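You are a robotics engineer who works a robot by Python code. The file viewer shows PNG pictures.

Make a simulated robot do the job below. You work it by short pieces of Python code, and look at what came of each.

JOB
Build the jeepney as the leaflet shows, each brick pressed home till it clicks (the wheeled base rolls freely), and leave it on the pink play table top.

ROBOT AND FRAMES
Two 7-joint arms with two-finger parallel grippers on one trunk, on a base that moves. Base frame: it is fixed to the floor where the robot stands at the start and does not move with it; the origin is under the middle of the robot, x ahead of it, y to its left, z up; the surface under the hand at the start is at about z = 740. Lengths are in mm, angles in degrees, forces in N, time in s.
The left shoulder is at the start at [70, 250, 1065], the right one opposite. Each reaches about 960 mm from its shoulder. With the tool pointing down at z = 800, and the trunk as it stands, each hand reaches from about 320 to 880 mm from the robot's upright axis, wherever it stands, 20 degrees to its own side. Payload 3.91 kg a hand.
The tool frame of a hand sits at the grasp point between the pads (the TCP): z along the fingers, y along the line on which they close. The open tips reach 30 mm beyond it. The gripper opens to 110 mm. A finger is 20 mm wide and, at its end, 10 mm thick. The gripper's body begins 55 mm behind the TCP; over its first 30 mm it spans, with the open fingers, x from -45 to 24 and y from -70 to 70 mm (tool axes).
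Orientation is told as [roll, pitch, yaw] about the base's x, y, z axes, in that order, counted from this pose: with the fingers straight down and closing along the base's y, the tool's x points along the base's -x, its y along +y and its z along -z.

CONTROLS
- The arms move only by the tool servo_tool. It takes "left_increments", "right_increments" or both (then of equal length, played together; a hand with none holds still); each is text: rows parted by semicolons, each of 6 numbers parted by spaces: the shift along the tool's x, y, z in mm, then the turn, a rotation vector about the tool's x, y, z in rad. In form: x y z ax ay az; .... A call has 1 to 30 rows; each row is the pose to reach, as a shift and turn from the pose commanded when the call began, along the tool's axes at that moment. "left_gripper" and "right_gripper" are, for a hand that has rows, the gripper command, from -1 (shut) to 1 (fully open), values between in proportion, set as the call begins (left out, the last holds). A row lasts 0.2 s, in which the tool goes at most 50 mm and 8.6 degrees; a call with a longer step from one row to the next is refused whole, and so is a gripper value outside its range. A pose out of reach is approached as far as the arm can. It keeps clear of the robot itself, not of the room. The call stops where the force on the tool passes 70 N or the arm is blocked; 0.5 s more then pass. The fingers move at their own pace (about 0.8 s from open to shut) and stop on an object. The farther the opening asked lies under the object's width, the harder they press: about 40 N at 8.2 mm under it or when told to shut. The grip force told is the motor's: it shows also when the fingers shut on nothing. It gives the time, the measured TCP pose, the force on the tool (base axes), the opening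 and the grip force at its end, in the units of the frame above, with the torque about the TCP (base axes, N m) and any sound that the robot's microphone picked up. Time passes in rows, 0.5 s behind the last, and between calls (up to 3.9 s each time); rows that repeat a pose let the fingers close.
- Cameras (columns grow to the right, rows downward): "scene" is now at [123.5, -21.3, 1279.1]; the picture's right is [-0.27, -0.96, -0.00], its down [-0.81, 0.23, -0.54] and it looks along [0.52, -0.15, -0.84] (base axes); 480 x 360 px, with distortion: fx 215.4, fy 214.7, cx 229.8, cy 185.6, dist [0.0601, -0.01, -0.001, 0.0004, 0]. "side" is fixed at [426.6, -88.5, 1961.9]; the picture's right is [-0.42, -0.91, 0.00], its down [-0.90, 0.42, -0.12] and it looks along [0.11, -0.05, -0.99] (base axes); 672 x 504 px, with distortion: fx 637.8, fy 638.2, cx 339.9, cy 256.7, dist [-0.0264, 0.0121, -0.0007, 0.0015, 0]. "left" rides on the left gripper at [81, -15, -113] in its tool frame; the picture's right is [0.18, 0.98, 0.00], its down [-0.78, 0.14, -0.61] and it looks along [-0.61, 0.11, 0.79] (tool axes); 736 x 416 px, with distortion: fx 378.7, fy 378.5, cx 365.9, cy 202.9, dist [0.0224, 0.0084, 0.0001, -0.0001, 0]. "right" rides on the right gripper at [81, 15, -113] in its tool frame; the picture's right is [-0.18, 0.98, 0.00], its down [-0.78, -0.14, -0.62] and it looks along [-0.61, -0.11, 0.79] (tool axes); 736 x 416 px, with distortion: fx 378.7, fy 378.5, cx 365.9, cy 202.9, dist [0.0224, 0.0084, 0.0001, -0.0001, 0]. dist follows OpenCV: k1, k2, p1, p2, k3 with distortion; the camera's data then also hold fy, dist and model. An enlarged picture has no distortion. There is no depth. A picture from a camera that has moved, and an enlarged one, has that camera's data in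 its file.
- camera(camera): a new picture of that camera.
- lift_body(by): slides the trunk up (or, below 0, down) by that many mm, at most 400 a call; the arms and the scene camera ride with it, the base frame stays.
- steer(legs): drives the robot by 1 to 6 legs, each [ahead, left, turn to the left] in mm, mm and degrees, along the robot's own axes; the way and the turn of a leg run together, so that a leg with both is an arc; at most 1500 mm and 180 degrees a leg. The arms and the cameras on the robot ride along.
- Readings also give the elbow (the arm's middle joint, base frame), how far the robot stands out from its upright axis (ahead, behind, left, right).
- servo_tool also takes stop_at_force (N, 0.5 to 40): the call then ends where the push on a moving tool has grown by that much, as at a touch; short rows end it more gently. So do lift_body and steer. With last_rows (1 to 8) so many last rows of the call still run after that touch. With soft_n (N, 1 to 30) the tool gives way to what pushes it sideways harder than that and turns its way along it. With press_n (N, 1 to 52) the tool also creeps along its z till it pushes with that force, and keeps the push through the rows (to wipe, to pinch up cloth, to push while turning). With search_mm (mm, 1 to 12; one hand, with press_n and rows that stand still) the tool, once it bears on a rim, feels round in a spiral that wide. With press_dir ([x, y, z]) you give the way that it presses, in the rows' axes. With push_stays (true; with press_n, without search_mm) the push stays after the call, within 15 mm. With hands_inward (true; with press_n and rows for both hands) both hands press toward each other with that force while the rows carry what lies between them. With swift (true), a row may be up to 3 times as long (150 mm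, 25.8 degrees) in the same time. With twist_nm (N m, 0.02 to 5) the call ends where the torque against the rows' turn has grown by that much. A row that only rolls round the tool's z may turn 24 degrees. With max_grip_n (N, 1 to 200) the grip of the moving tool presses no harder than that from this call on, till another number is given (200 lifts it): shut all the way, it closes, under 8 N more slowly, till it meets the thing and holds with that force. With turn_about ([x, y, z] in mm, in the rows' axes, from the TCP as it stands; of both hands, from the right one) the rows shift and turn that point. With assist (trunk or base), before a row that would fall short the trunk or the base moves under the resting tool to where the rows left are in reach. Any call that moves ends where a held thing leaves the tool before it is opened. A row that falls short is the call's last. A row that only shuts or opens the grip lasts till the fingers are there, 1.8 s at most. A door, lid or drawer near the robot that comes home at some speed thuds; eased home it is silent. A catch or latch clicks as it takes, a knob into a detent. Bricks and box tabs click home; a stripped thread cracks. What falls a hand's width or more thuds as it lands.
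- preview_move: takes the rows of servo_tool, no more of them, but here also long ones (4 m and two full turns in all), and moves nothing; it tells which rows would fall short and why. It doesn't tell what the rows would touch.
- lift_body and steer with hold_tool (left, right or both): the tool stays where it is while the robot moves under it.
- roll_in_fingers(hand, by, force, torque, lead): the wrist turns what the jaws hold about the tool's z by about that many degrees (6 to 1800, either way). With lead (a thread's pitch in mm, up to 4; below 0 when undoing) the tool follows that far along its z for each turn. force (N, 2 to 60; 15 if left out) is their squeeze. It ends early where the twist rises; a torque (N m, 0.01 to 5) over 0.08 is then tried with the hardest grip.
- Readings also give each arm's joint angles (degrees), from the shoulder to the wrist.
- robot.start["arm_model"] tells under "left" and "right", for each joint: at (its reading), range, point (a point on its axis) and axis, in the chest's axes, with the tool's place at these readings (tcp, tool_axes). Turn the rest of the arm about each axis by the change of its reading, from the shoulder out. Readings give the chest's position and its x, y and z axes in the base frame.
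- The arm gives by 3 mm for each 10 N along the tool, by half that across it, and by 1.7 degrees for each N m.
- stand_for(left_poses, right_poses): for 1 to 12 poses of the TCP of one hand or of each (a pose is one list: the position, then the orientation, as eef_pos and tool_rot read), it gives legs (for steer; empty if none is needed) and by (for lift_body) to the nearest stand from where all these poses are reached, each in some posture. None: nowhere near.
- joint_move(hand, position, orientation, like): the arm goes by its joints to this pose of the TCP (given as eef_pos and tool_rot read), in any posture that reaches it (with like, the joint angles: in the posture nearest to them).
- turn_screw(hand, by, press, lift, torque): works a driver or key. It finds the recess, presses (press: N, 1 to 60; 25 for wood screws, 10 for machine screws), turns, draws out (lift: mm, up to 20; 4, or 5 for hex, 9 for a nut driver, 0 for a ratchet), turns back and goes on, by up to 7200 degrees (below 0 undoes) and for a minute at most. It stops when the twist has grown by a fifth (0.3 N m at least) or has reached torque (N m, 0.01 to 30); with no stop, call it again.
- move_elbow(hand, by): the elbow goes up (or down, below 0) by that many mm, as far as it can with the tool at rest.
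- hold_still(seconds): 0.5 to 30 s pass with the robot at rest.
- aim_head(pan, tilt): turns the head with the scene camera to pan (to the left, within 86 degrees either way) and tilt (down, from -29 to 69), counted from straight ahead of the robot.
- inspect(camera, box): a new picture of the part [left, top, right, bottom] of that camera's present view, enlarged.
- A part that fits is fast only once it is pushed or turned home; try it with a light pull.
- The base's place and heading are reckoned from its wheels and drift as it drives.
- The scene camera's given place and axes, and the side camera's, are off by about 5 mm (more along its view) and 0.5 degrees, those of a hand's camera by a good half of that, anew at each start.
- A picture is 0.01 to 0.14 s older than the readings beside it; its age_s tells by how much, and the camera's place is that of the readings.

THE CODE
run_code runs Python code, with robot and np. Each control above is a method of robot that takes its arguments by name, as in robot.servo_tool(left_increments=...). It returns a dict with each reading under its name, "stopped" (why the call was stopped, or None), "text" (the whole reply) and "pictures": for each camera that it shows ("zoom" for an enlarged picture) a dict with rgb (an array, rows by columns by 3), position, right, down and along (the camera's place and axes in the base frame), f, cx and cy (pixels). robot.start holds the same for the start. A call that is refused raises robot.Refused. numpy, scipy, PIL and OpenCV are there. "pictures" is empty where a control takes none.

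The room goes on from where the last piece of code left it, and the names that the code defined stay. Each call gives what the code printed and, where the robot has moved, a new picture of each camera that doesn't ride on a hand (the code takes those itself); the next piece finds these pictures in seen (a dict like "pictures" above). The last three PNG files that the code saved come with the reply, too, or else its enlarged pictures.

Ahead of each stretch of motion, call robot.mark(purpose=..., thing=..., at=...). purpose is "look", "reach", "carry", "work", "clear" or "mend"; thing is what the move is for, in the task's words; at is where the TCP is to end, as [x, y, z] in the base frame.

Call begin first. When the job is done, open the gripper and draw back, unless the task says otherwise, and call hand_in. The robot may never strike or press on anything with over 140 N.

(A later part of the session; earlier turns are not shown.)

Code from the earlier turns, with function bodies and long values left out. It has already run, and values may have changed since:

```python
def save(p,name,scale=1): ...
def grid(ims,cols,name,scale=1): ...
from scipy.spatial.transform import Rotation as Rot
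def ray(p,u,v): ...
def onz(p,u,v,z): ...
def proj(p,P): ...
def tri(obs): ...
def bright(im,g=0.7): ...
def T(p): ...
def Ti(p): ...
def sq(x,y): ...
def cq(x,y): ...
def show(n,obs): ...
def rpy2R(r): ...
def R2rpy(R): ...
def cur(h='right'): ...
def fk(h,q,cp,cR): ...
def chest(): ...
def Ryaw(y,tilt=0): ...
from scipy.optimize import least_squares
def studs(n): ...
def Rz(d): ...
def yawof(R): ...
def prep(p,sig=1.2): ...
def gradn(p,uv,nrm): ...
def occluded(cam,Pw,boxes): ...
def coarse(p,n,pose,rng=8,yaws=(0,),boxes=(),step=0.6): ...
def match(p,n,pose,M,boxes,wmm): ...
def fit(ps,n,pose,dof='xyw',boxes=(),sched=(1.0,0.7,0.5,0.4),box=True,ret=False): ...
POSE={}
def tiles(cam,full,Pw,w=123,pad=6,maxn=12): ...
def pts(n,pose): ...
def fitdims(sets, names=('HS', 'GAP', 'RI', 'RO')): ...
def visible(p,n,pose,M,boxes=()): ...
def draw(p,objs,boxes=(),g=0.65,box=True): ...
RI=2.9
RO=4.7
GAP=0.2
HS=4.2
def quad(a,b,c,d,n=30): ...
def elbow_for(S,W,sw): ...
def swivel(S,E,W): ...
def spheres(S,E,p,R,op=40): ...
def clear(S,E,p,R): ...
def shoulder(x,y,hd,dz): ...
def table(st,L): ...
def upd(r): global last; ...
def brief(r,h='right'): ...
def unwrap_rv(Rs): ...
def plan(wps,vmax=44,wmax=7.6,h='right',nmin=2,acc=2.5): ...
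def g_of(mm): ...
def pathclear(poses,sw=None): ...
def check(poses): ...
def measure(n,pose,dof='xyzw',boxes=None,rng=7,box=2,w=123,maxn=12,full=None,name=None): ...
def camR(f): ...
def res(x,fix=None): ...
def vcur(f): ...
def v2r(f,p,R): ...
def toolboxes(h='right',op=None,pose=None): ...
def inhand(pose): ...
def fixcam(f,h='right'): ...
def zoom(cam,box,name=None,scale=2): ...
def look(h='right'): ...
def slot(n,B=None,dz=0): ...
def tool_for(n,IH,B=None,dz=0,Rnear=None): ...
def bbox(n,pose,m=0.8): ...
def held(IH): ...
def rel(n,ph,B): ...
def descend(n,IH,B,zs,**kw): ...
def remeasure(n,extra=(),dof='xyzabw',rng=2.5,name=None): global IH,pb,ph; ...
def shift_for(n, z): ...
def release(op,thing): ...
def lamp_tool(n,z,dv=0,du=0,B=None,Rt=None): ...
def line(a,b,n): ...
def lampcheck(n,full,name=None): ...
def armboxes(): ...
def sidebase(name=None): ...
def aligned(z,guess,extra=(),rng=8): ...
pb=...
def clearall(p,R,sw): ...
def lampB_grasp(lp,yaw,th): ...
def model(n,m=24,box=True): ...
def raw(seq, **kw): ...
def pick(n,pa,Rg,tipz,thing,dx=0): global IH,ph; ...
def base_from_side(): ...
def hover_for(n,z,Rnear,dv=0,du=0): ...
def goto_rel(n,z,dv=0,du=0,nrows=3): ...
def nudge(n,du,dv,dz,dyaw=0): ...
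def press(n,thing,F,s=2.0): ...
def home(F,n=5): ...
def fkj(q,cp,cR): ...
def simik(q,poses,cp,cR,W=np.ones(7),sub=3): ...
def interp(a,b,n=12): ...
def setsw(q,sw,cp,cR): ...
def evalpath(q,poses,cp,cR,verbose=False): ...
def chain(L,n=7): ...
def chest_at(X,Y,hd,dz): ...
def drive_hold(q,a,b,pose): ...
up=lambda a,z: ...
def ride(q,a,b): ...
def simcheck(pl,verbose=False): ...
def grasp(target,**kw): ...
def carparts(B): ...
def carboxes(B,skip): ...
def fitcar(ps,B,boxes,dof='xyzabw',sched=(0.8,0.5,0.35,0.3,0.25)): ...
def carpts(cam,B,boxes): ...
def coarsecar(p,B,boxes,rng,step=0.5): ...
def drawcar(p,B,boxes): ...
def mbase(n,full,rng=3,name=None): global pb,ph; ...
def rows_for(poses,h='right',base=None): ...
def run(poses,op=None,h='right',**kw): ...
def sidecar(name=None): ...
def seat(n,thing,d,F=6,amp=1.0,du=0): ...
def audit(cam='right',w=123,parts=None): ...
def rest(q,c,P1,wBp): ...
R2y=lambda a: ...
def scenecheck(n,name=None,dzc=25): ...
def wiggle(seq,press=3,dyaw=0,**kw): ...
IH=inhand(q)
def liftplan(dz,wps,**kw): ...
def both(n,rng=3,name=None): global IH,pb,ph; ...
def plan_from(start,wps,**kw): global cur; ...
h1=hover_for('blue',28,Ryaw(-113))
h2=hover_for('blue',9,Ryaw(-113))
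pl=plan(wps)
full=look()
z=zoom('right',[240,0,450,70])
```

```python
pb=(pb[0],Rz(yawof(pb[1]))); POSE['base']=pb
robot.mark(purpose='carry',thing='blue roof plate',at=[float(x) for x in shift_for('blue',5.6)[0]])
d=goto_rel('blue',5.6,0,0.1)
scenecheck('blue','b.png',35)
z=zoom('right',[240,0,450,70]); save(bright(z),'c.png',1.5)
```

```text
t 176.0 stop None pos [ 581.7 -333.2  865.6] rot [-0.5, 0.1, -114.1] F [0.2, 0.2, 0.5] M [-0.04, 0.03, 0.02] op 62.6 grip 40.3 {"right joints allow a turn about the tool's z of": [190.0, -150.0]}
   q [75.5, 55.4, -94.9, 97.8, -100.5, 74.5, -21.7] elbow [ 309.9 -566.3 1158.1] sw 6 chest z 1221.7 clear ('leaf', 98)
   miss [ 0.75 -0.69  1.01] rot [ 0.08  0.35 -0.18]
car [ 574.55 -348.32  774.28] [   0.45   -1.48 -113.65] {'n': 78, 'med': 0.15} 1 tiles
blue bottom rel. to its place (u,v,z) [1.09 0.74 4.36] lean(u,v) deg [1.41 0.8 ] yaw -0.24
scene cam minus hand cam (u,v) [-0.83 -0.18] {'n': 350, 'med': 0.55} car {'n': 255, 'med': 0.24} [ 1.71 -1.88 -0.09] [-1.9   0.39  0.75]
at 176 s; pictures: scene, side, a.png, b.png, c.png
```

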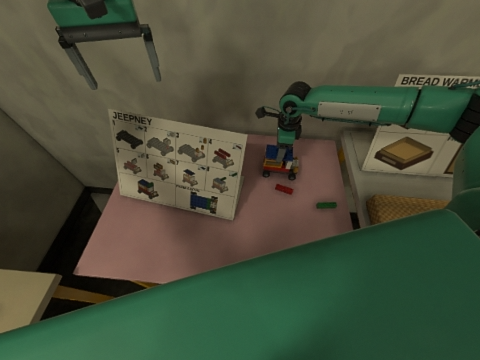

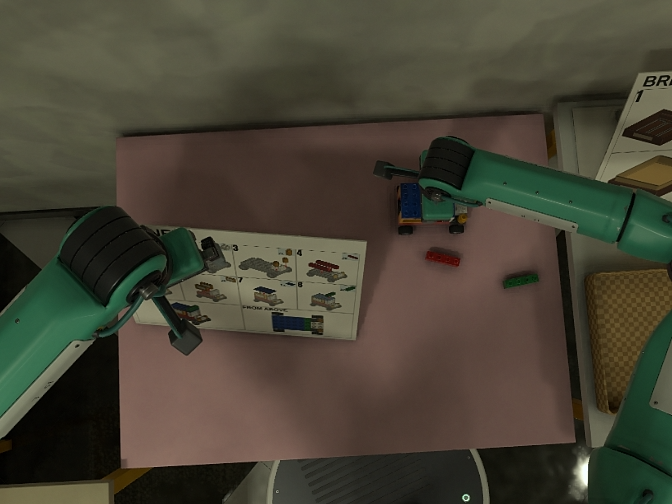

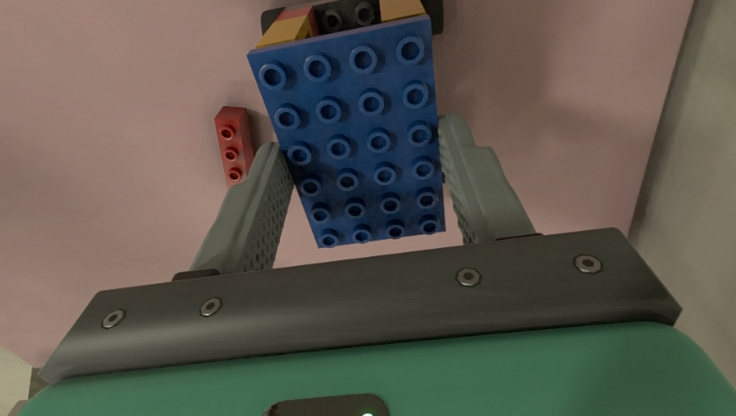

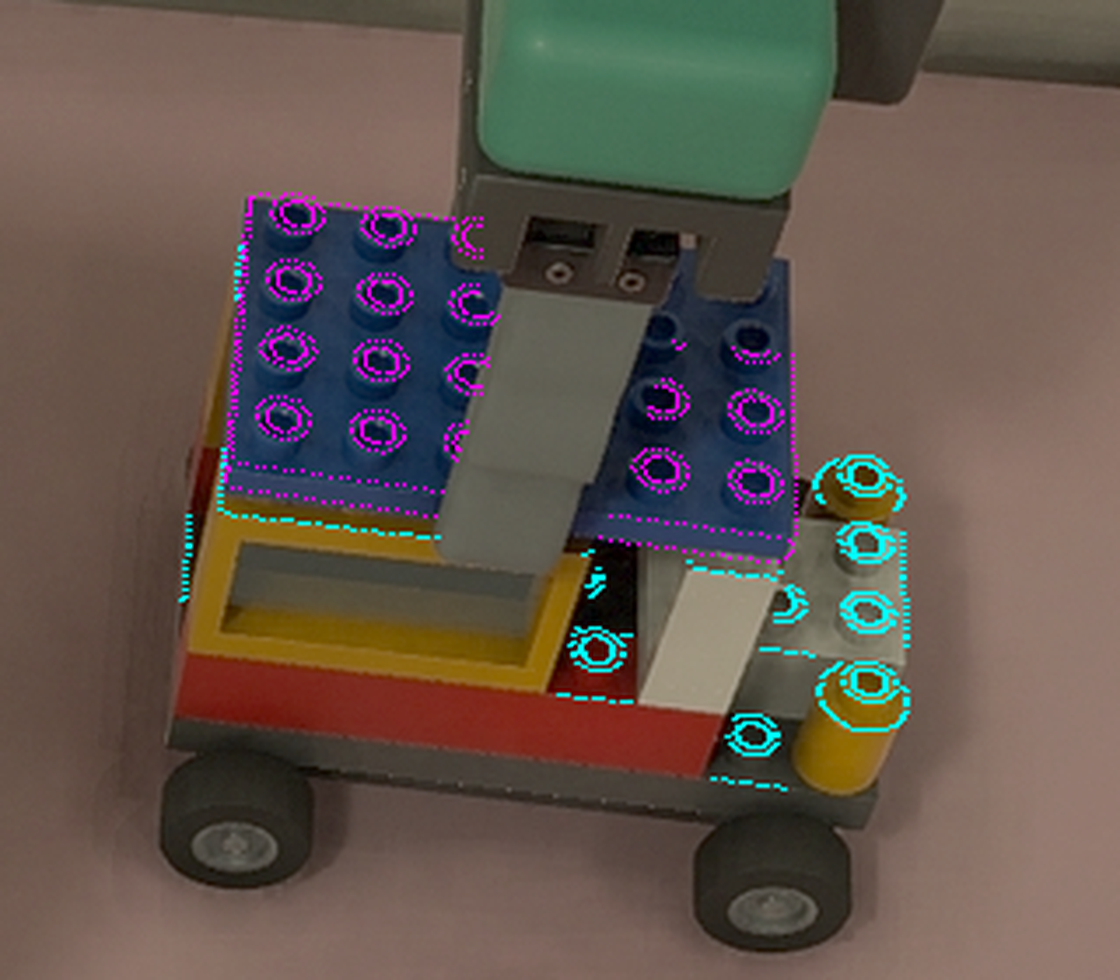

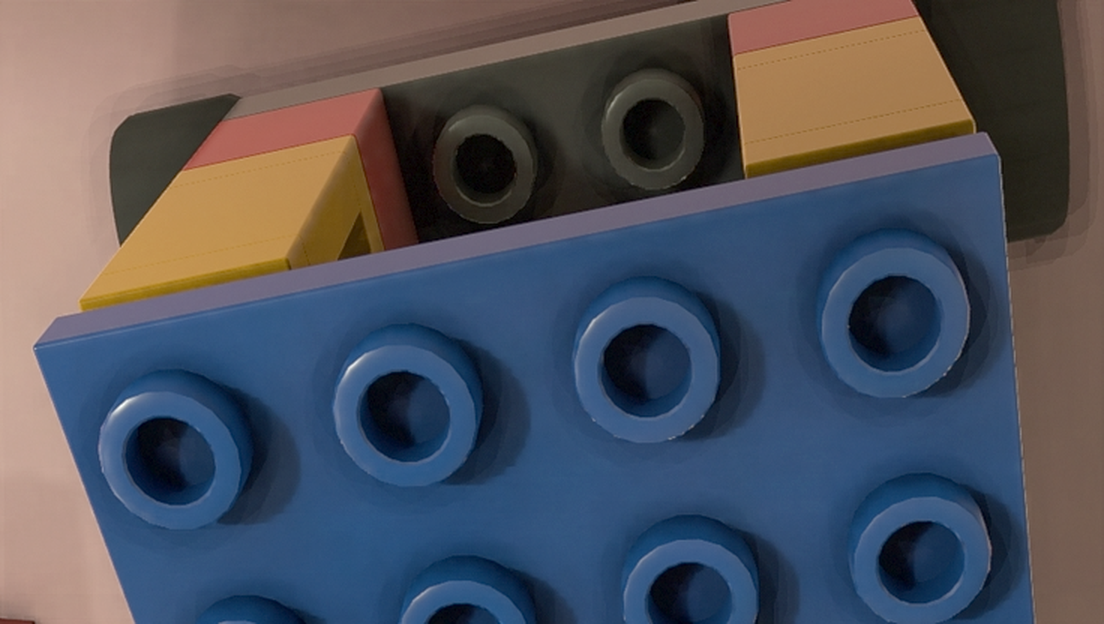

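```python
ZC=771.7
def seg(a,b,n):
    a=np.array(a,float); b=np.array(b,float); t=np.linspace(0,1,n)[:,None]; d=(b-a)/np.linalg.norm(b-a); return a+(b-a)*t,np.tile(d,(n,1))
def rearmodel():
    S=[]; ur=-64+GAP
    for s in(-1,1):
        S.append(seg((ur,s*17.2,57.4),(ur,s*30.8,57.4),24)+(0,))
        S.append(seg((ur,s*(32-GAP),21),(ur,s*(32-GAP),56),24)+(1,))
        S.append(seg((ur,s*(16+GAP),21),(ur,s*(16+GAP),56),24)+(1,))
        S.append(seg((ur,s*17.2,19.0),(ur,s*30.8,19.0),10)+(2,))
    a=np.arange(16)*2*np.pi/16; c=np.stack([np.cos(a),np.sin(a),0*a],1); t=np.stack([-np.sin(a),np.cos(a),0*a],1)
    for v in(-8,8):
        for r in(RI,RO): S.append((np.array([-56,v,HS])+r*c,t,3))
    return np.vstack([s[0] for s in S]),np.vstack([s[1] for s in S]),np.concatenate([[s[2]]*len(s[0]) for s in S])
def ematch(p,Pw,Tw,w):
    uv=proj(p,Pw); t=proj(p,Pw+0.2*Tw)-uv; t/=np.linalg.norm(t,axis=1)[:,None]; nr=np.c_[-t[:,1],t[:,0]]
    H,W=p['rgb'].shape[:2]; i=np.where((uv[:,0]>w+3)&(uv[:,0]<W-w-3)&(uv[:,1]>w+3)&(uv[:,1]<H-w-3))[0]
    if len(i)==0: return i,uv[i],nr[i],np.zeros(0)
    s=np.arange(-np.ceil(w),np.ceil(w)+0.01,0.5)
    G=gradn(p,uv[i][:,None]+s[None,:,None]*nr[i][:,None],nr[i][:,None])
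    k=(G*np.exp(-0.5*(s/w)**2)).argmax(1); k=np.clip(k,1,len(s)-2); r=np.arange(len(i))
    a,b,c=G[r,k-1],G[r,k],G[r,k+1]; den=a-2*b+c; good=(b>=a)&(b>=c)&(den<0)&(b>0.02)
    off=s[k]+0.25*(a-c)/np.where(den<0,den,-1); q=uv[i]+off[:,None]*nr[i]
    return i[good],q[good],nr[i][good],np.minimum(b[good],0.1)/0.1
def rearfit(B,dof='xyw',kinds=(0,1,2,3),ts=None,name=None,sched=(7,5,4,3,3)):
    if ts is None:
        look(); ts=[zoom('right',[240,0,363,70]),zoom('right',[330,0,453,70])]
    P,Tn,K=rearmodel(); m=np.isin(K,kinds); P,Tn,K=P[m],Tn[m],K[m]; ids=['xyzabw'.index(c) for c in dof]; phh=held(IH)
    bx=[(phh[0],phh[1],(-48.2,-32.2,-6.6),(48.2,32.2,0))]
    def app(B0,x):
        v=np.zeros(6); v[ids]=x; return (B0[0]+v[:3],Rot.from_rotvec(np.radians(v[3:])).as_matrix()@B0[1])
    for w in sched:
        ms=[]
        for p in ts:
            Pw=P@B[1].T+B[0]; ok=np.where(~occluded(np.array(p['position']),Pw,bx))[0]
            i,uv,nr,wt=ematch(p,Pw[ok],(Tn@B[1].T)[ok],w); ms.append((p,ok[i],uv,nr,wt))
        def res(x):
            q=app(B,x); return np.concatenate([((proj(p,P[i]@q[1].T+q[0])-uv)*nr).sum(1)*np.sqrt(wt) for p,i,uv,nr,wt in ms if len(i)])
        r=least_squares(res,np.zeros(len(ids)),loss='soft_l1',f_scale=0.5); B=app(B,r.x)
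    e=res(np.zeros(len(ids))); Ks=np.concatenate([K[m_[1]] for m_ in ms])
    print('rear fit',dof,kinds,B[0],'yaw %.2f'%yawof(B[1]),{k:(int((Ks==k).sum()),round(float(np.median(abs(e[Ks==k]))),2)) for k in set(Ks)})
    if name:
        ims=[]
        for p in ts:
            im=bright(p).copy(); H,W=im.shape[:2]
            for u,v in proj(p,P@B[1].T+B[0]):
                if 0<=u<W-1 and 0<=v<H-1: im[int(round(v)),int(round(u))]=(0,255,255)
            Mq=model('blue',24,2)[0]
            for u,v in proj(p,Mq@phh[1].T+phh[0]):
                if 0<=u<W-1 and 0<=v<H-1: im[int(round(v)),int(round(u))]=(255,0,255)
            ims.append(im)
        save(np.vstack(ims),name,1.4)
    return B,ts
Bq=(np.array([574.45,-347.22,ZC]),Rz(-113.7))
B1,ts=rearfit(Bq,name='a.png'); ph=held(IH); rel('blue',ph,B1)
for dof,kinds in (('xyzw',(0,1,2,3)),('xyw',(0,1)),('xy',(0,1)),('xy',(3,))):
    B2,_=rearfit(B1,dof,kinds,ts); rel('blue',ph,B2)
```

```text
rear fit xyw (0, 1, 2, 3) [ 574.66 -347.21  771.7 ] yaw -113.70 {np.int64(0): (41, 0.05), np.int64(1): (9, 0.44), np.int64(3): (35, 0.55)}
blue bottom rel. to its place (u,v,z) [0.55 0.59 6.53] lean(u,v) deg [-0.06  0.35] yaw -0.18
rear fit xyzw (0, 1, 2, 3) [ 574.52 -347.07  771.68] yaw -113.90 {np.int64(0): (43, 0.25), np.int64(1): (11, 0.12), np.int64(3): (29, 0.42)}
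blue bottom rel. to its place (u,v,z) [0.63 0.71 6.56] lean(u,v) deg [-0.06  0.35] yaw 0.02
rear fit xyw (0, 1) [ 574.69 -347.23  771.7 ] yaw -113.69 {np.int64(0): (40, 0.05), np.int64(1): (11, 0.11)}
blue bottom rel. to its place (u,v,z) [0.55 0.55 6.53] lean(u,v) deg [-0.06  0.35] yaw -0.18
rear fit xy (0, 1) [ 574.69 -347.23  771.7 ] yaw -113.70 {np.int64(0): (40, 0.05), np.int64(1): (11, 0.11)}
blue bottom rel. to its place (u,v,z) [0.55 0.55 6.53] lean(u,v) deg [-0.06  0.35] yaw -0.18
rear fit xy (3,) [ 574.66 -347.06  771.7 ] yaw -113.70 {np.int64(3): (23, 0.47)}
blue bottom rel. to its place (u,v,z) [0.69 0.65 6.53] lean(u,v) deg [-0.06  0.35] yaw -0.18
at 176 s; pictures: a.png
```

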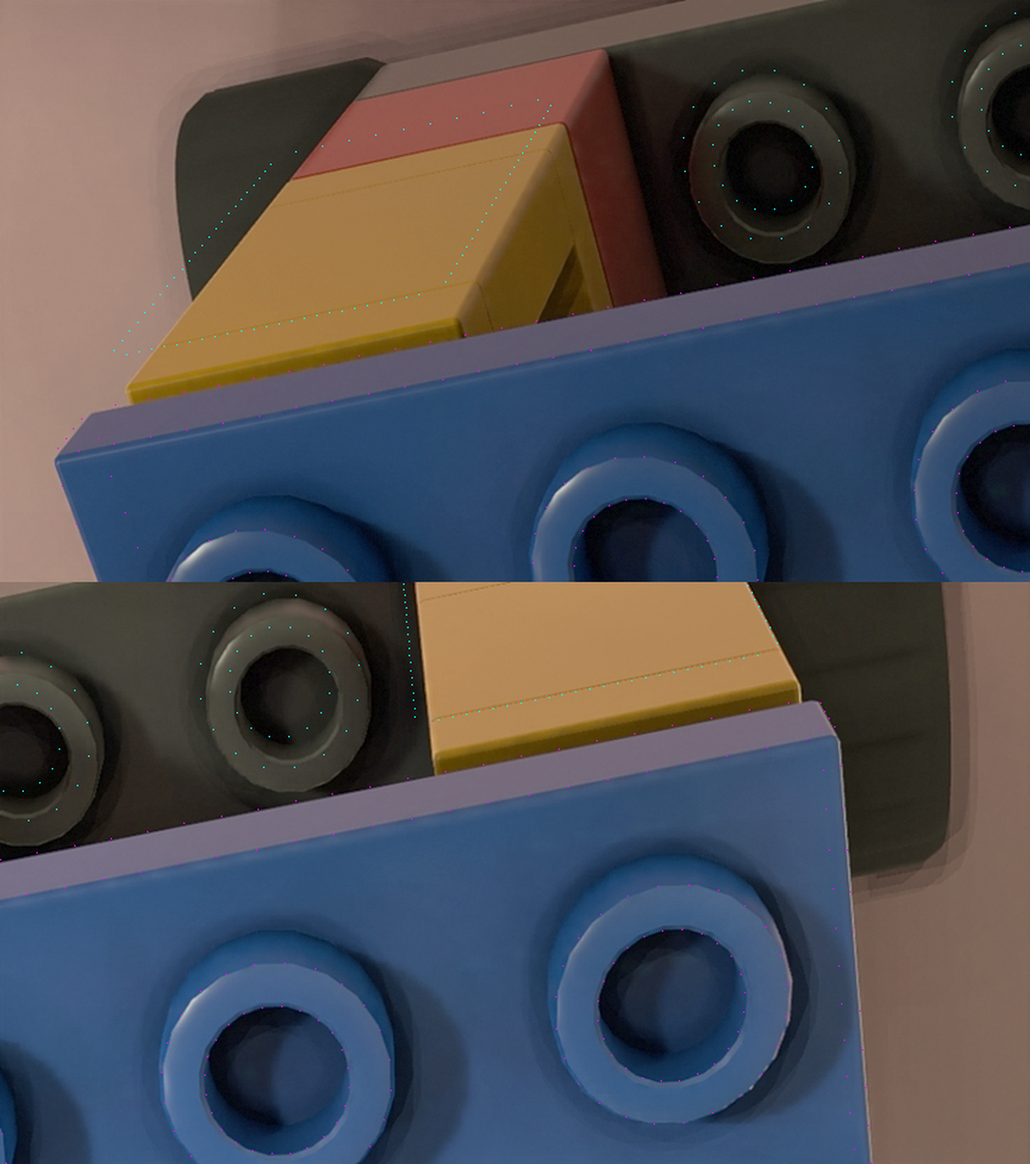

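```python
def rearcoarse(B,ts,rng=3):
    P,Tn,K=rearmodel(); phh=held(IH); bx=[(phh[0],phh[1],(-48.2,-32.2,-6.6),(48.2,32.2,0))]; best=[]
    for du in np.arange(-rng,rng+.01,0.2):
        for dv in np.arange(-rng,rng+.01,0.2):
            q=B[0]+B[1]@np.array([du,dv,0]); Pw=P@B[1].T+q; s=0
            for p in ts:
                ok=~occluded(np.array(p['position']),Pw,bx); uv=proj(p,Pw[ok]); t=proj(p,Pw[ok]+0.2*(Tn@B[1].T)[ok])-uv; t/=np.linalg.norm(t,axis=1)[:,None]; nr=np.c_[-t[:,1],t[:,0]]
                H,W=p['rgb'].shape[:2]; i=(uv[:,0]>4)&(uv[:,0]<W-4)&(uv[:,1]>4)&(uv[:,1]<H-4)
                if i.any(): s+=np.minimum(gradn(p,uv[i][:,None]+np.array([-1,0,1.])[None,:,None]*nr[i][:,None],nr[i][:,None]).max(1),0.15).sum()
            best.append((s,du,dv))
    best.sort(reverse=True); print('coarse',np.round(best[:3],2).tolist()); _,du,dv=best[0]
    return (B[0]+B[1]@np.array([du,dv,0]),B[1])
Bc=rearcoarse(Bq,ts)
B1,ts=rearfit(Bc,ts=ts,name='a.png',sched=(5,4,3,3)); ph=held(IH); rel('blue',ph,B1)
for dof,kinds in (('xyzw',(0,1,2,3)),('xyw',(0,1)),('xy',(0,1)),('xy',(3,)),('xyzabw',(0,1,2,3))):
    B2,_=rearfit(B1,dof,kinds,ts,sched=(5,4,3,3)); rel('blue',ph,B2)
```

```text
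coarse [[31.38, 1.2, 0.6], [30.02, 1.2, 0.4], [29.46, 1.0, 0.6]]
rear fit xyw (0, 1, 2, 3) [ 574.54 -348.52  771.7 ] yaw -113.75 {np.int64(0): (43, 0.07), np.int64(1): (46, 0.49), np.int64(2): (7, 1.55), np.int64(3): (40, 0.77)}
blue bottom rel. to its place (u,v,z) [-0.68  0.15  6.53] lean(u,v) deg [-0.06  0.35] yaw -0.13
rear fit xyzw (0, 1, 2, 3) [ 574.64 -348.41  772.34] yaw -113.71 {np.int64(0): (44, 0.1), np.int64(1): (48, 0.2), np.int64(2): (8, 1.92), np.int64(3): (39, 0.68)}
blue bottom rel. to its place (u,v,z) [-0.55  0.12  5.89] lean(u,v) deg [-0.06  0.35] yaw -0.16
rear fit xyw (0, 1) [ 574.56 -348.51  771.7 ] yaw -113.76 {np.int64(0): (45, 0.13), np.int64(1): (44, 0.69)}
blue bottom rel. to its place (u,v,z) [-0.67  0.14  6.53] lean(u,v) deg [-0.06  0.35] yaw -0.12
rear fit xy (0, 1) [ 574.57 -348.52  771.7 ] yaw -113.75 {np.int64(0): (44, 0.14), np.int64(1): (47, 0.67)}
blue bottom rel. to its place (u,v,z) [-0.67  0.13  6.53] lean(u,v) deg [-0.06  0.35] yaw -0.13
rear fit xy (3,) [ 574.28 -348.45  771.7 ] yaw -113.75 {np.int64(3): (54, 0.46)}
blue bottom rel. to its place (u,v,z) [-0.73  0.43  6.53] lean(u,v) deg [-0.06  0.35] yaw -0.13
rear fit xyzabw (0, 1, 2, 3) [ 574.32 -348.44  772.19] yaw -113.79 {np.int64(0): (40, 0.2), np.int64(1): (45, 0.29), np.int64(2): (10, 0.94), np.int64(3): (56, 0.57)}
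blue bottom rel. to its place (u,v,z) [-0.59  0.05  6.07] lean(u,v) deg [0.04 0.05] yaw -0.09
at 176 s; pictures: a.png
```

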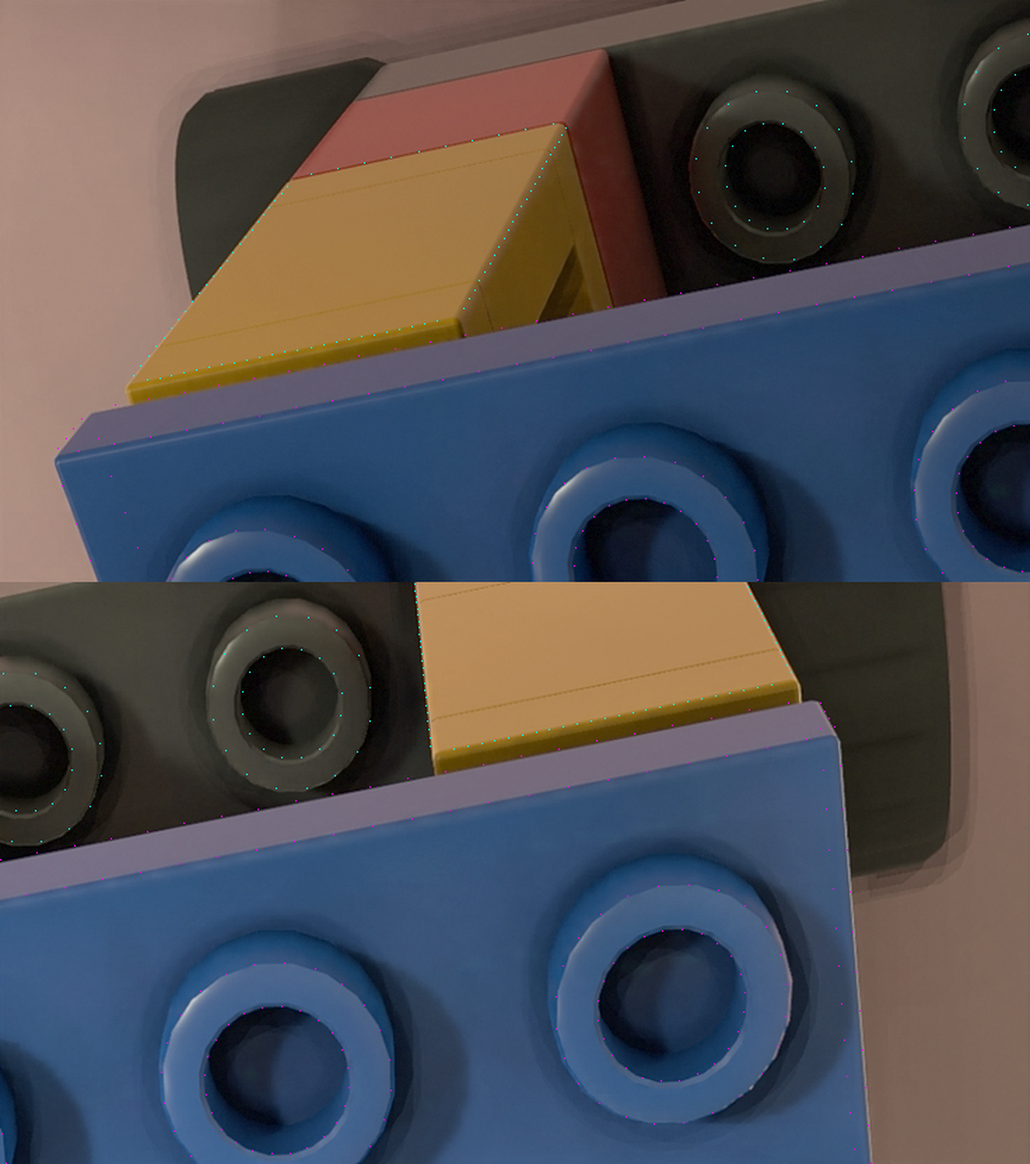

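```python
pb=(np.array([574.55,-348.45,772.1]),Rz(-113.75)); POSE['base']=pb; rel('blue',ph,pb)
scenecheck('blue','b.png',35)
```

```text
blue bottom rel. to its place (u,v,z) [-0.62  0.17  6.13] lean(u,v) deg [-0.06  0.35] yaw -0.13
scene cam minus hand cam (u,v) [-0.17 -1.52] {'n': 548, 'med': 0.34} car {'n': 278, 'med': 0.2} [ 1.96 -1.89  1.87] [-0.49  0.29  0.55]
at 176 s; pictures: b.png
```

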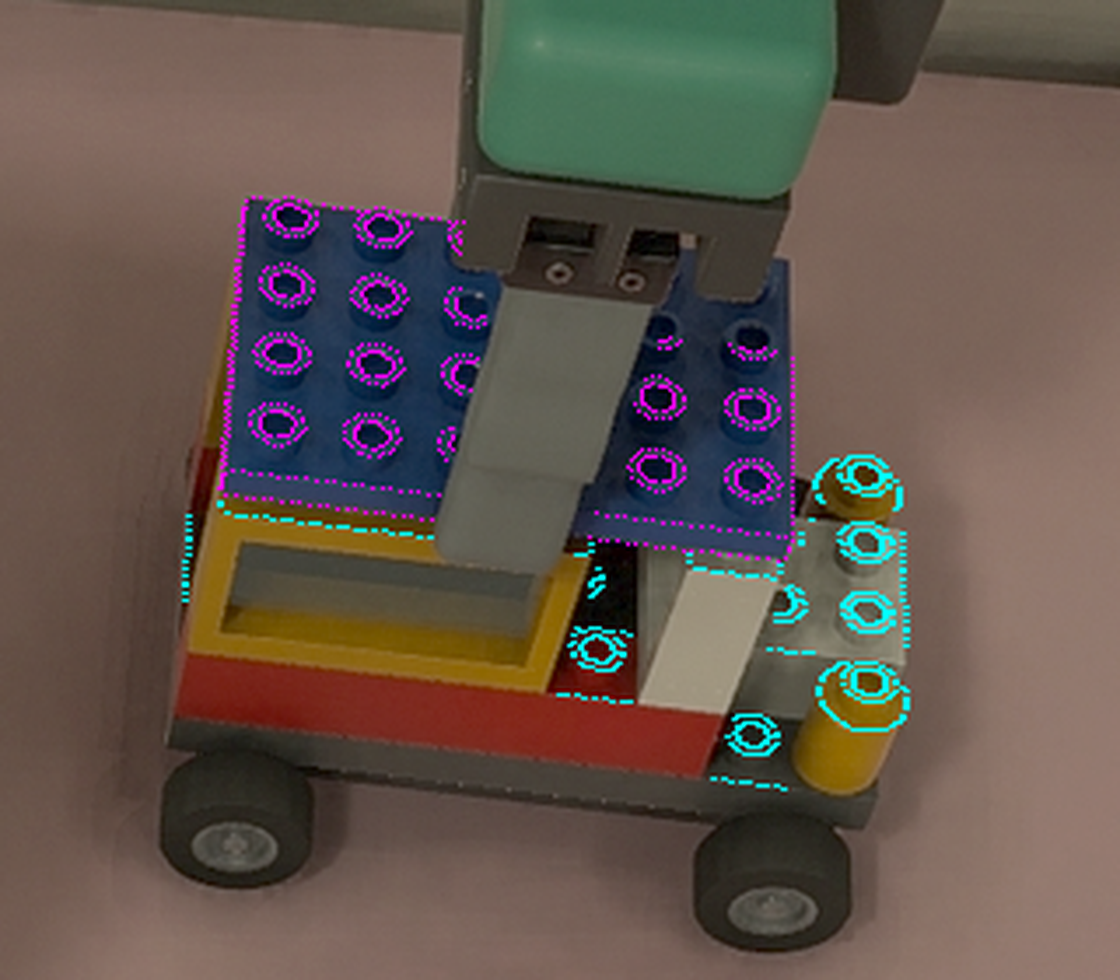

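```python
def roofrel(name='a.png',dof='xyzw',rng=2):
    global pb,ph
    look(); ts=[zoom('right',[240,0,363,70]),zoom('right',[330,0,453,70])]
    Bc=rearcoarse(pb,ts,rng); B1,ts=rearfit(Bc,dof,ts=ts,name=name,sched=(5,4,3,3)); ph=held(IH); pb=B1; POSE['base']=pb; return rel('blue',ph,B1)
p,R=cur(); U=Rz(yawof(pb[1])); t=(p+U@np.array([0.65,-0.15,-0.9]),Rz(0.1)@R)
robot.mark(purpose='carry',thing='blue roof plate',at=[float(x) for x in t[0]])
r=upd(robot.servo_tool(right_increments=rows_for([t,t],base=(p,R)))); brief(r)
d=roofrel()
```

```text
t 176.5 stop None pos [ 579.8 -333.8  865.1] rot [-0.5, 0.1, -114.1] F [0.4, 0.3, 0.1] M [0.01, -0.02, -0.04] op 62.6 grip 39.9 {"right joints allow a turn about the tool's z of": [190.0, -150.0]}
   q [75.5, 55.6, -94.9, 98.0, -100.6, 74.4, -21.7] elbow [ 308.8 -567.4 1161.1] sw 6 chest z 1221.7 clear ('leaf', 97)
coarse [[29.7, -0.4, -1.0], [28.8, -0.4, -0.8], [27.03, -0.4, -0.6]]
rear fit xyzw (0, 1, 2, 3) [ 574.05 -347.63  772.79] yaw -113.70 {np.int64(0): (40, 0.19), np.int64(1): (34, 0.72), np.int64(2): (2, 2.42), np.int64(3): (47, 1.04)}
blue bottom rel. to its place (u,v,z) [ 1.25 -0.52  4.94] lean(u,v) deg [-0.06  0.35] yaw -0.18
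at 177 s; pictures: scene, side, a.png
```

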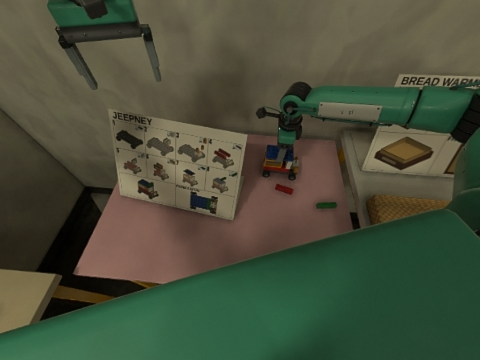

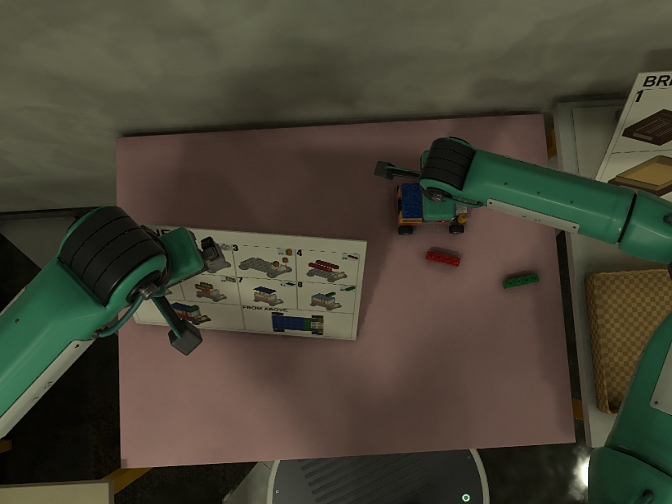

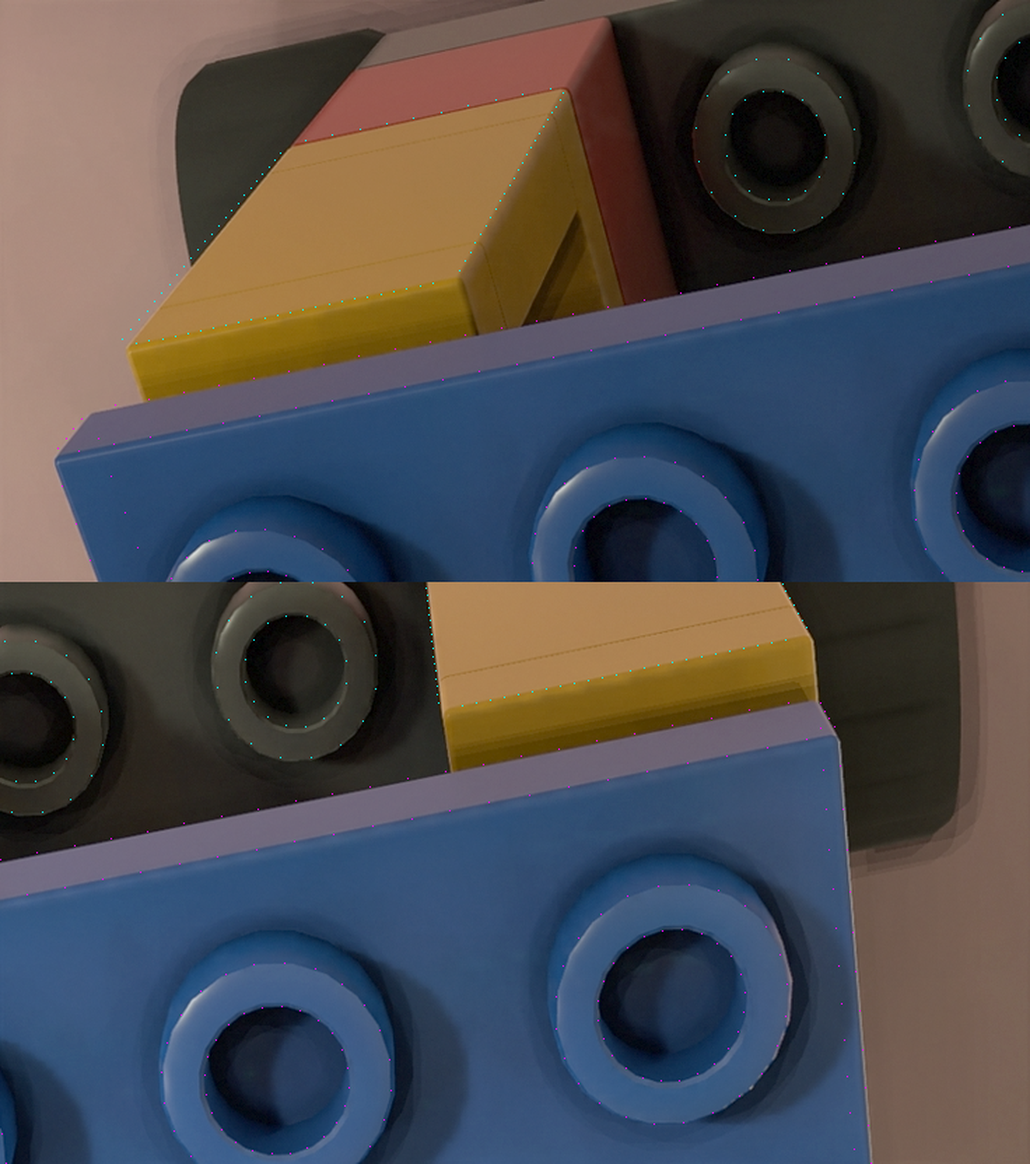

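```python
r=robot.camera(camera='right'); print({k:v for k,v in r.items() if k in('time_s','right_eef_pos','right_tool_rot')}, r['pictures']['right']['position'], r['text'][:300])
ts=[zoom('right',[240,0,363,70]),zoom('right',[330,0,453,70])]
for z0 in (771.2,771.7,772.2,772.7):
    Bq=(np.r_[pb[0][:2],z0],pb[1]); Bc=rearcoarse(Bq,ts,1)
    B2,_=rearfit(Bc,'xyzw',(0,1,2,3),ts,sched=(8,6,4,3,3)); rel('blue',ph,B2)
B2,_=rearfit(B2,'xyzw',(0,1,2,3),ts,sched=(8,6,4,3,3),name='a.png')
```

```text
{} [ 627.8 -268.1  976.4] taken
coarse [[29.36, 0.4, -0.2], [29.12, 0.4, -0.0], [27.95, 0.4, -0.4]]
rear fit xyzw (0, 1, 2, 3) [ 574.05 -347.68  772.54] yaw -113.70 {np.int64(0): (41, 0.11), np.int64(1): (37, 0.56), np.int64(2): (2, 2.24), np.int64(3): (38, 0.7)}
blue bottom rel. to its place (u,v,z) [ 1.2  -0.54  5.2 ] lean(u,v) deg [-0.06  0.35] yaw -0.18
coarse [[29.09, 0.2, -0.2], [28.76, 0.2, -0.0], [27.05, 0.2, 0.2]]
rear fit xyzw (0, 1, 2, 3) [ 574.05 -347.65  772.67] yaw -113.70 {np.int64(0): (40, 0.12), np.int64(1): (43, 0.6), np.int64(2): (5, 2.17), np.int64(3): (42, 0.79)}
blue bottom rel. to its place (u,v,z) [ 1.22 -0.53  5.06] lean(u,v) deg [-0.06  0.35] yaw -0.18
coarse [[29.89, 0.2, -0.0], [29.23, 0.2, -0.2], [27.96, 0.2, 0.2]]
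rear fit xyzw (0, 1, 2, 3) [ 574.17 -347.77  772.69] yaw -113.54 {np.int64(0): (28, 0.21), np.int64(1): (33, 0.84), np.int64(2): (8, 0.37), np.int64(3): (45, 0.47)}
blue bottom rel. to its place (u,v,z) [ 1.16 -0.65  5.04] lean(u,v) deg [-0.06  0.35] yaw -0.34
coarse [[29.35, -0.0, -0.0], [27.38, -0.0, 0.2], [27.3, -0.0, -0.2]]
rear fit xyzw (0, 1, 2, 3) [ 574.06 -347.69  772.55] yaw -113.68 {np.int64(0): (41, 0.27), np.int64(1): (41, 0.69), np.int64(2): (8, 2.17), np.int64(3): (45, 0.86)}
blue bottom rel. to its place (u,v,z) [ 1.19 -0.55  5.18] lean(u,v) deg [-0.06  0.35] yaw -0.20
rear fit xyzw (0, 1, 2, 3) [ 574.05 -347.74  772.3 ] yaw -113.68 {np.int64(0): (40, 0.13), np.int64(1): (35, 0.6), np.int64(2): (10, 2.08), np.int64(3): (32, 0.75)}
at 177 s; pictures: a.png
```

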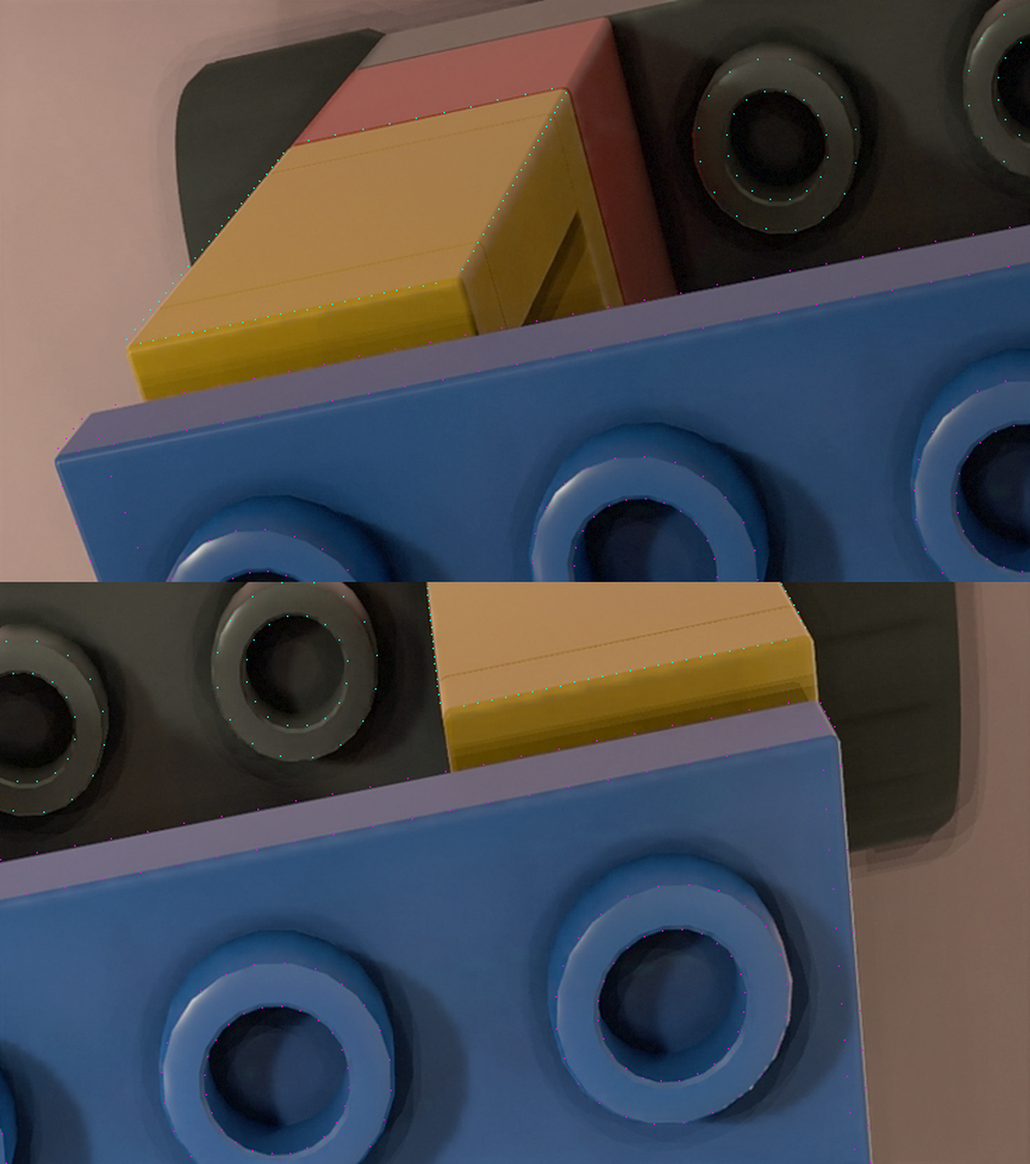

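```python
def rnudge(du,dv,dz,dyaw=0):
    p,R=cur(); U=Rz(yawof(pb[1])); t=(p+U@np.array([du,dv,dz]),Rz(dyaw)@R)
    robot.mark(purpose='carry',thing='blue roof plate',at=[float(x) for x in t[0]])
    r=upd(robot.servo_tool(right_increments=rows_for([t,t],base=(p,R)))); brief(r); print('went',U.T@(cur()[0]-p))
    return roofrel()
pb=B2
d=rnudge(-1.0,0.5,0,0.1)
```

```text
t 177.3 stop None pos [ 581.9 -332.4  864.2] rot [-0.5, 0.2, -113.6] F [0.4, -0.3, 0.5] M [-0.02, 0.0, 0.04] op 62.6 grip 40.1 {"right joints allow a turn about the tool's z of": [190.0, -150.0]}
   q [75.4, 55.4, -94.9, 97.7, -100.5, 74.4, -22.3] elbow [ 310.6 -567.1 1160.9] sw 6 chest z 1221.7 clear ('leaf', 97)
went [-2.13  1.36 -0.9 ]
coarse [[31.49, -1.2, 0.6], [31.09, -1.2, 0.4], [30.35, -1.0, 0.6]]
rear fit xyzw (0, 1, 2, 3) [ 575.   -346.87  772.44] yaw -113.75 {np.int64(0): (38, 0.11), np.int64(1): (43, 0.54), np.int64(2): (8, 1.71), np.int64(3): (55, 0.52)}
blue bottom rel. to its place (u,v,z) [0.14 0.27 4.39] lean(u,v) deg [0.03 0.35] yaw 0.37
at 177 s; pictures: scene, side, a.png
```

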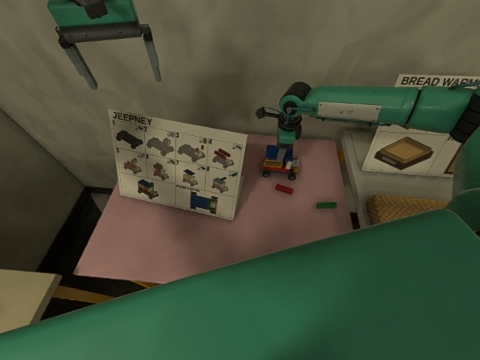

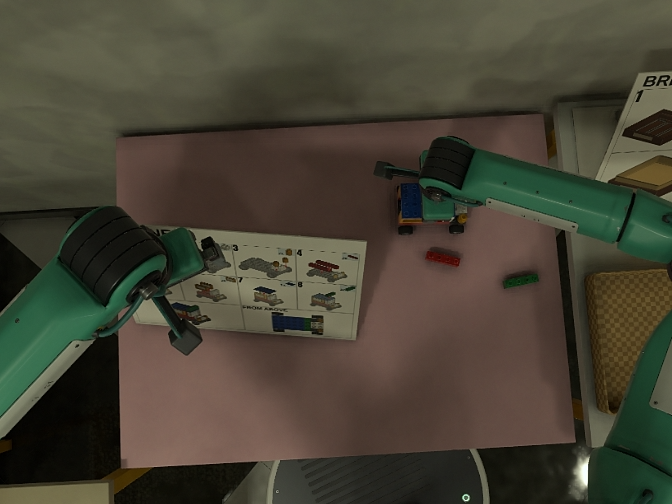

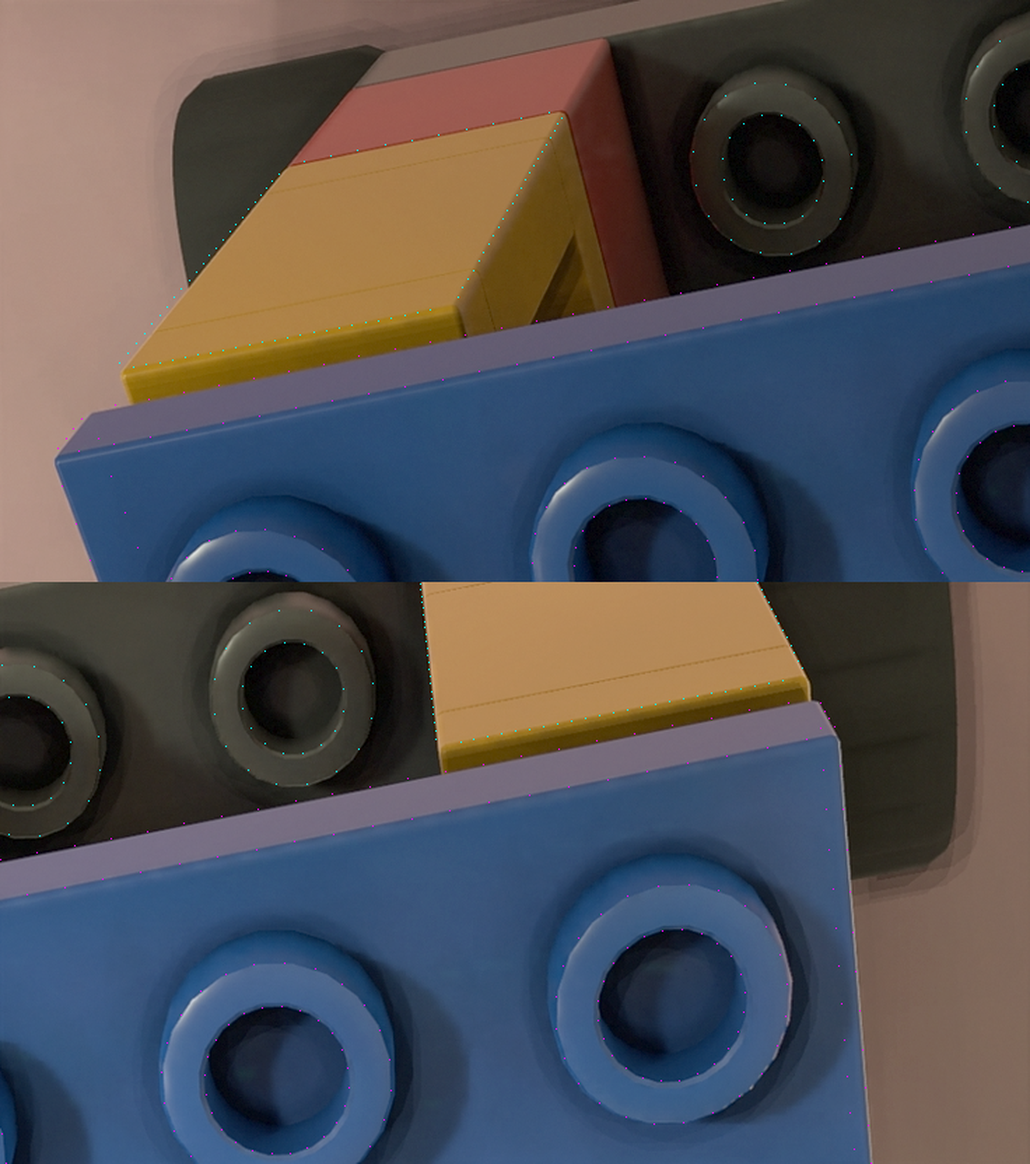

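```python
robot.mark(purpose='work',thing='blue roof plate',at=[float(x) for x in shift_for('blue',0)[0]])
r=wiggle([(0,-0.1),(0,-0.3),(0,-1.1),(0,-0.3),(0,0.5),(0,-0.3),(0,-0.3)],6,dyaw=-0.3,push_stays=True)
full=look(); ph,ts=measure('blue',held(IH),dof='xyzabw',rng=0,full=full); print('in hand moved',inhand(ph)[0]-IH[0]); IH=inhand(ph)
d=roofrel()
```

```text
t 178.9 stop None pos [ 581.5 -331.8  863.6] rot [-0.3, 0.2, -113.8] F [1.2, -0.3, 7.4] M [-0.08, -0.07, 0.13] op 62.6 grip 40.1 {'right_still pressing with': 6, "right joints allow a turn about the tool's z of": [190.0, -150.0]}
   q [75.3, 55.2, -94.8, 97.6, -100.7, 74.3, -22.0] elbow [ 310.2 -567.  1153.6] sw 5 chest z 1221.1 clear ('leaf', 97)
blue [ 581.34 -331.91  840.04] rpy [  -0.14    0.04 -113.58] {'n': 1499, 'med': 0.33} 8 tiles
in hand moved [ 0.01  0.   -0.01]
coarse [[31.17, -0.0, -0.4], [31.02, -0.2, -0.4], [30.32, -0.2, -0.2]]
rear fit xyzw (0, 1, 2, 3) [ 574.48 -346.67  772.23] yaw -113.89 {np.int64(0): (41, 0.31), np.int64(1): (43, 0.14), np.int64(2): (8, 0.96), np.int64(3): (48, 0.65)}
blue bottom rel. to its place (u,v,z) [-0.28  0.28  4.02] lean(u,v) deg [0.04 0.14] yaw 0.31
at 179 s; pictures: scene, side, a.png
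```

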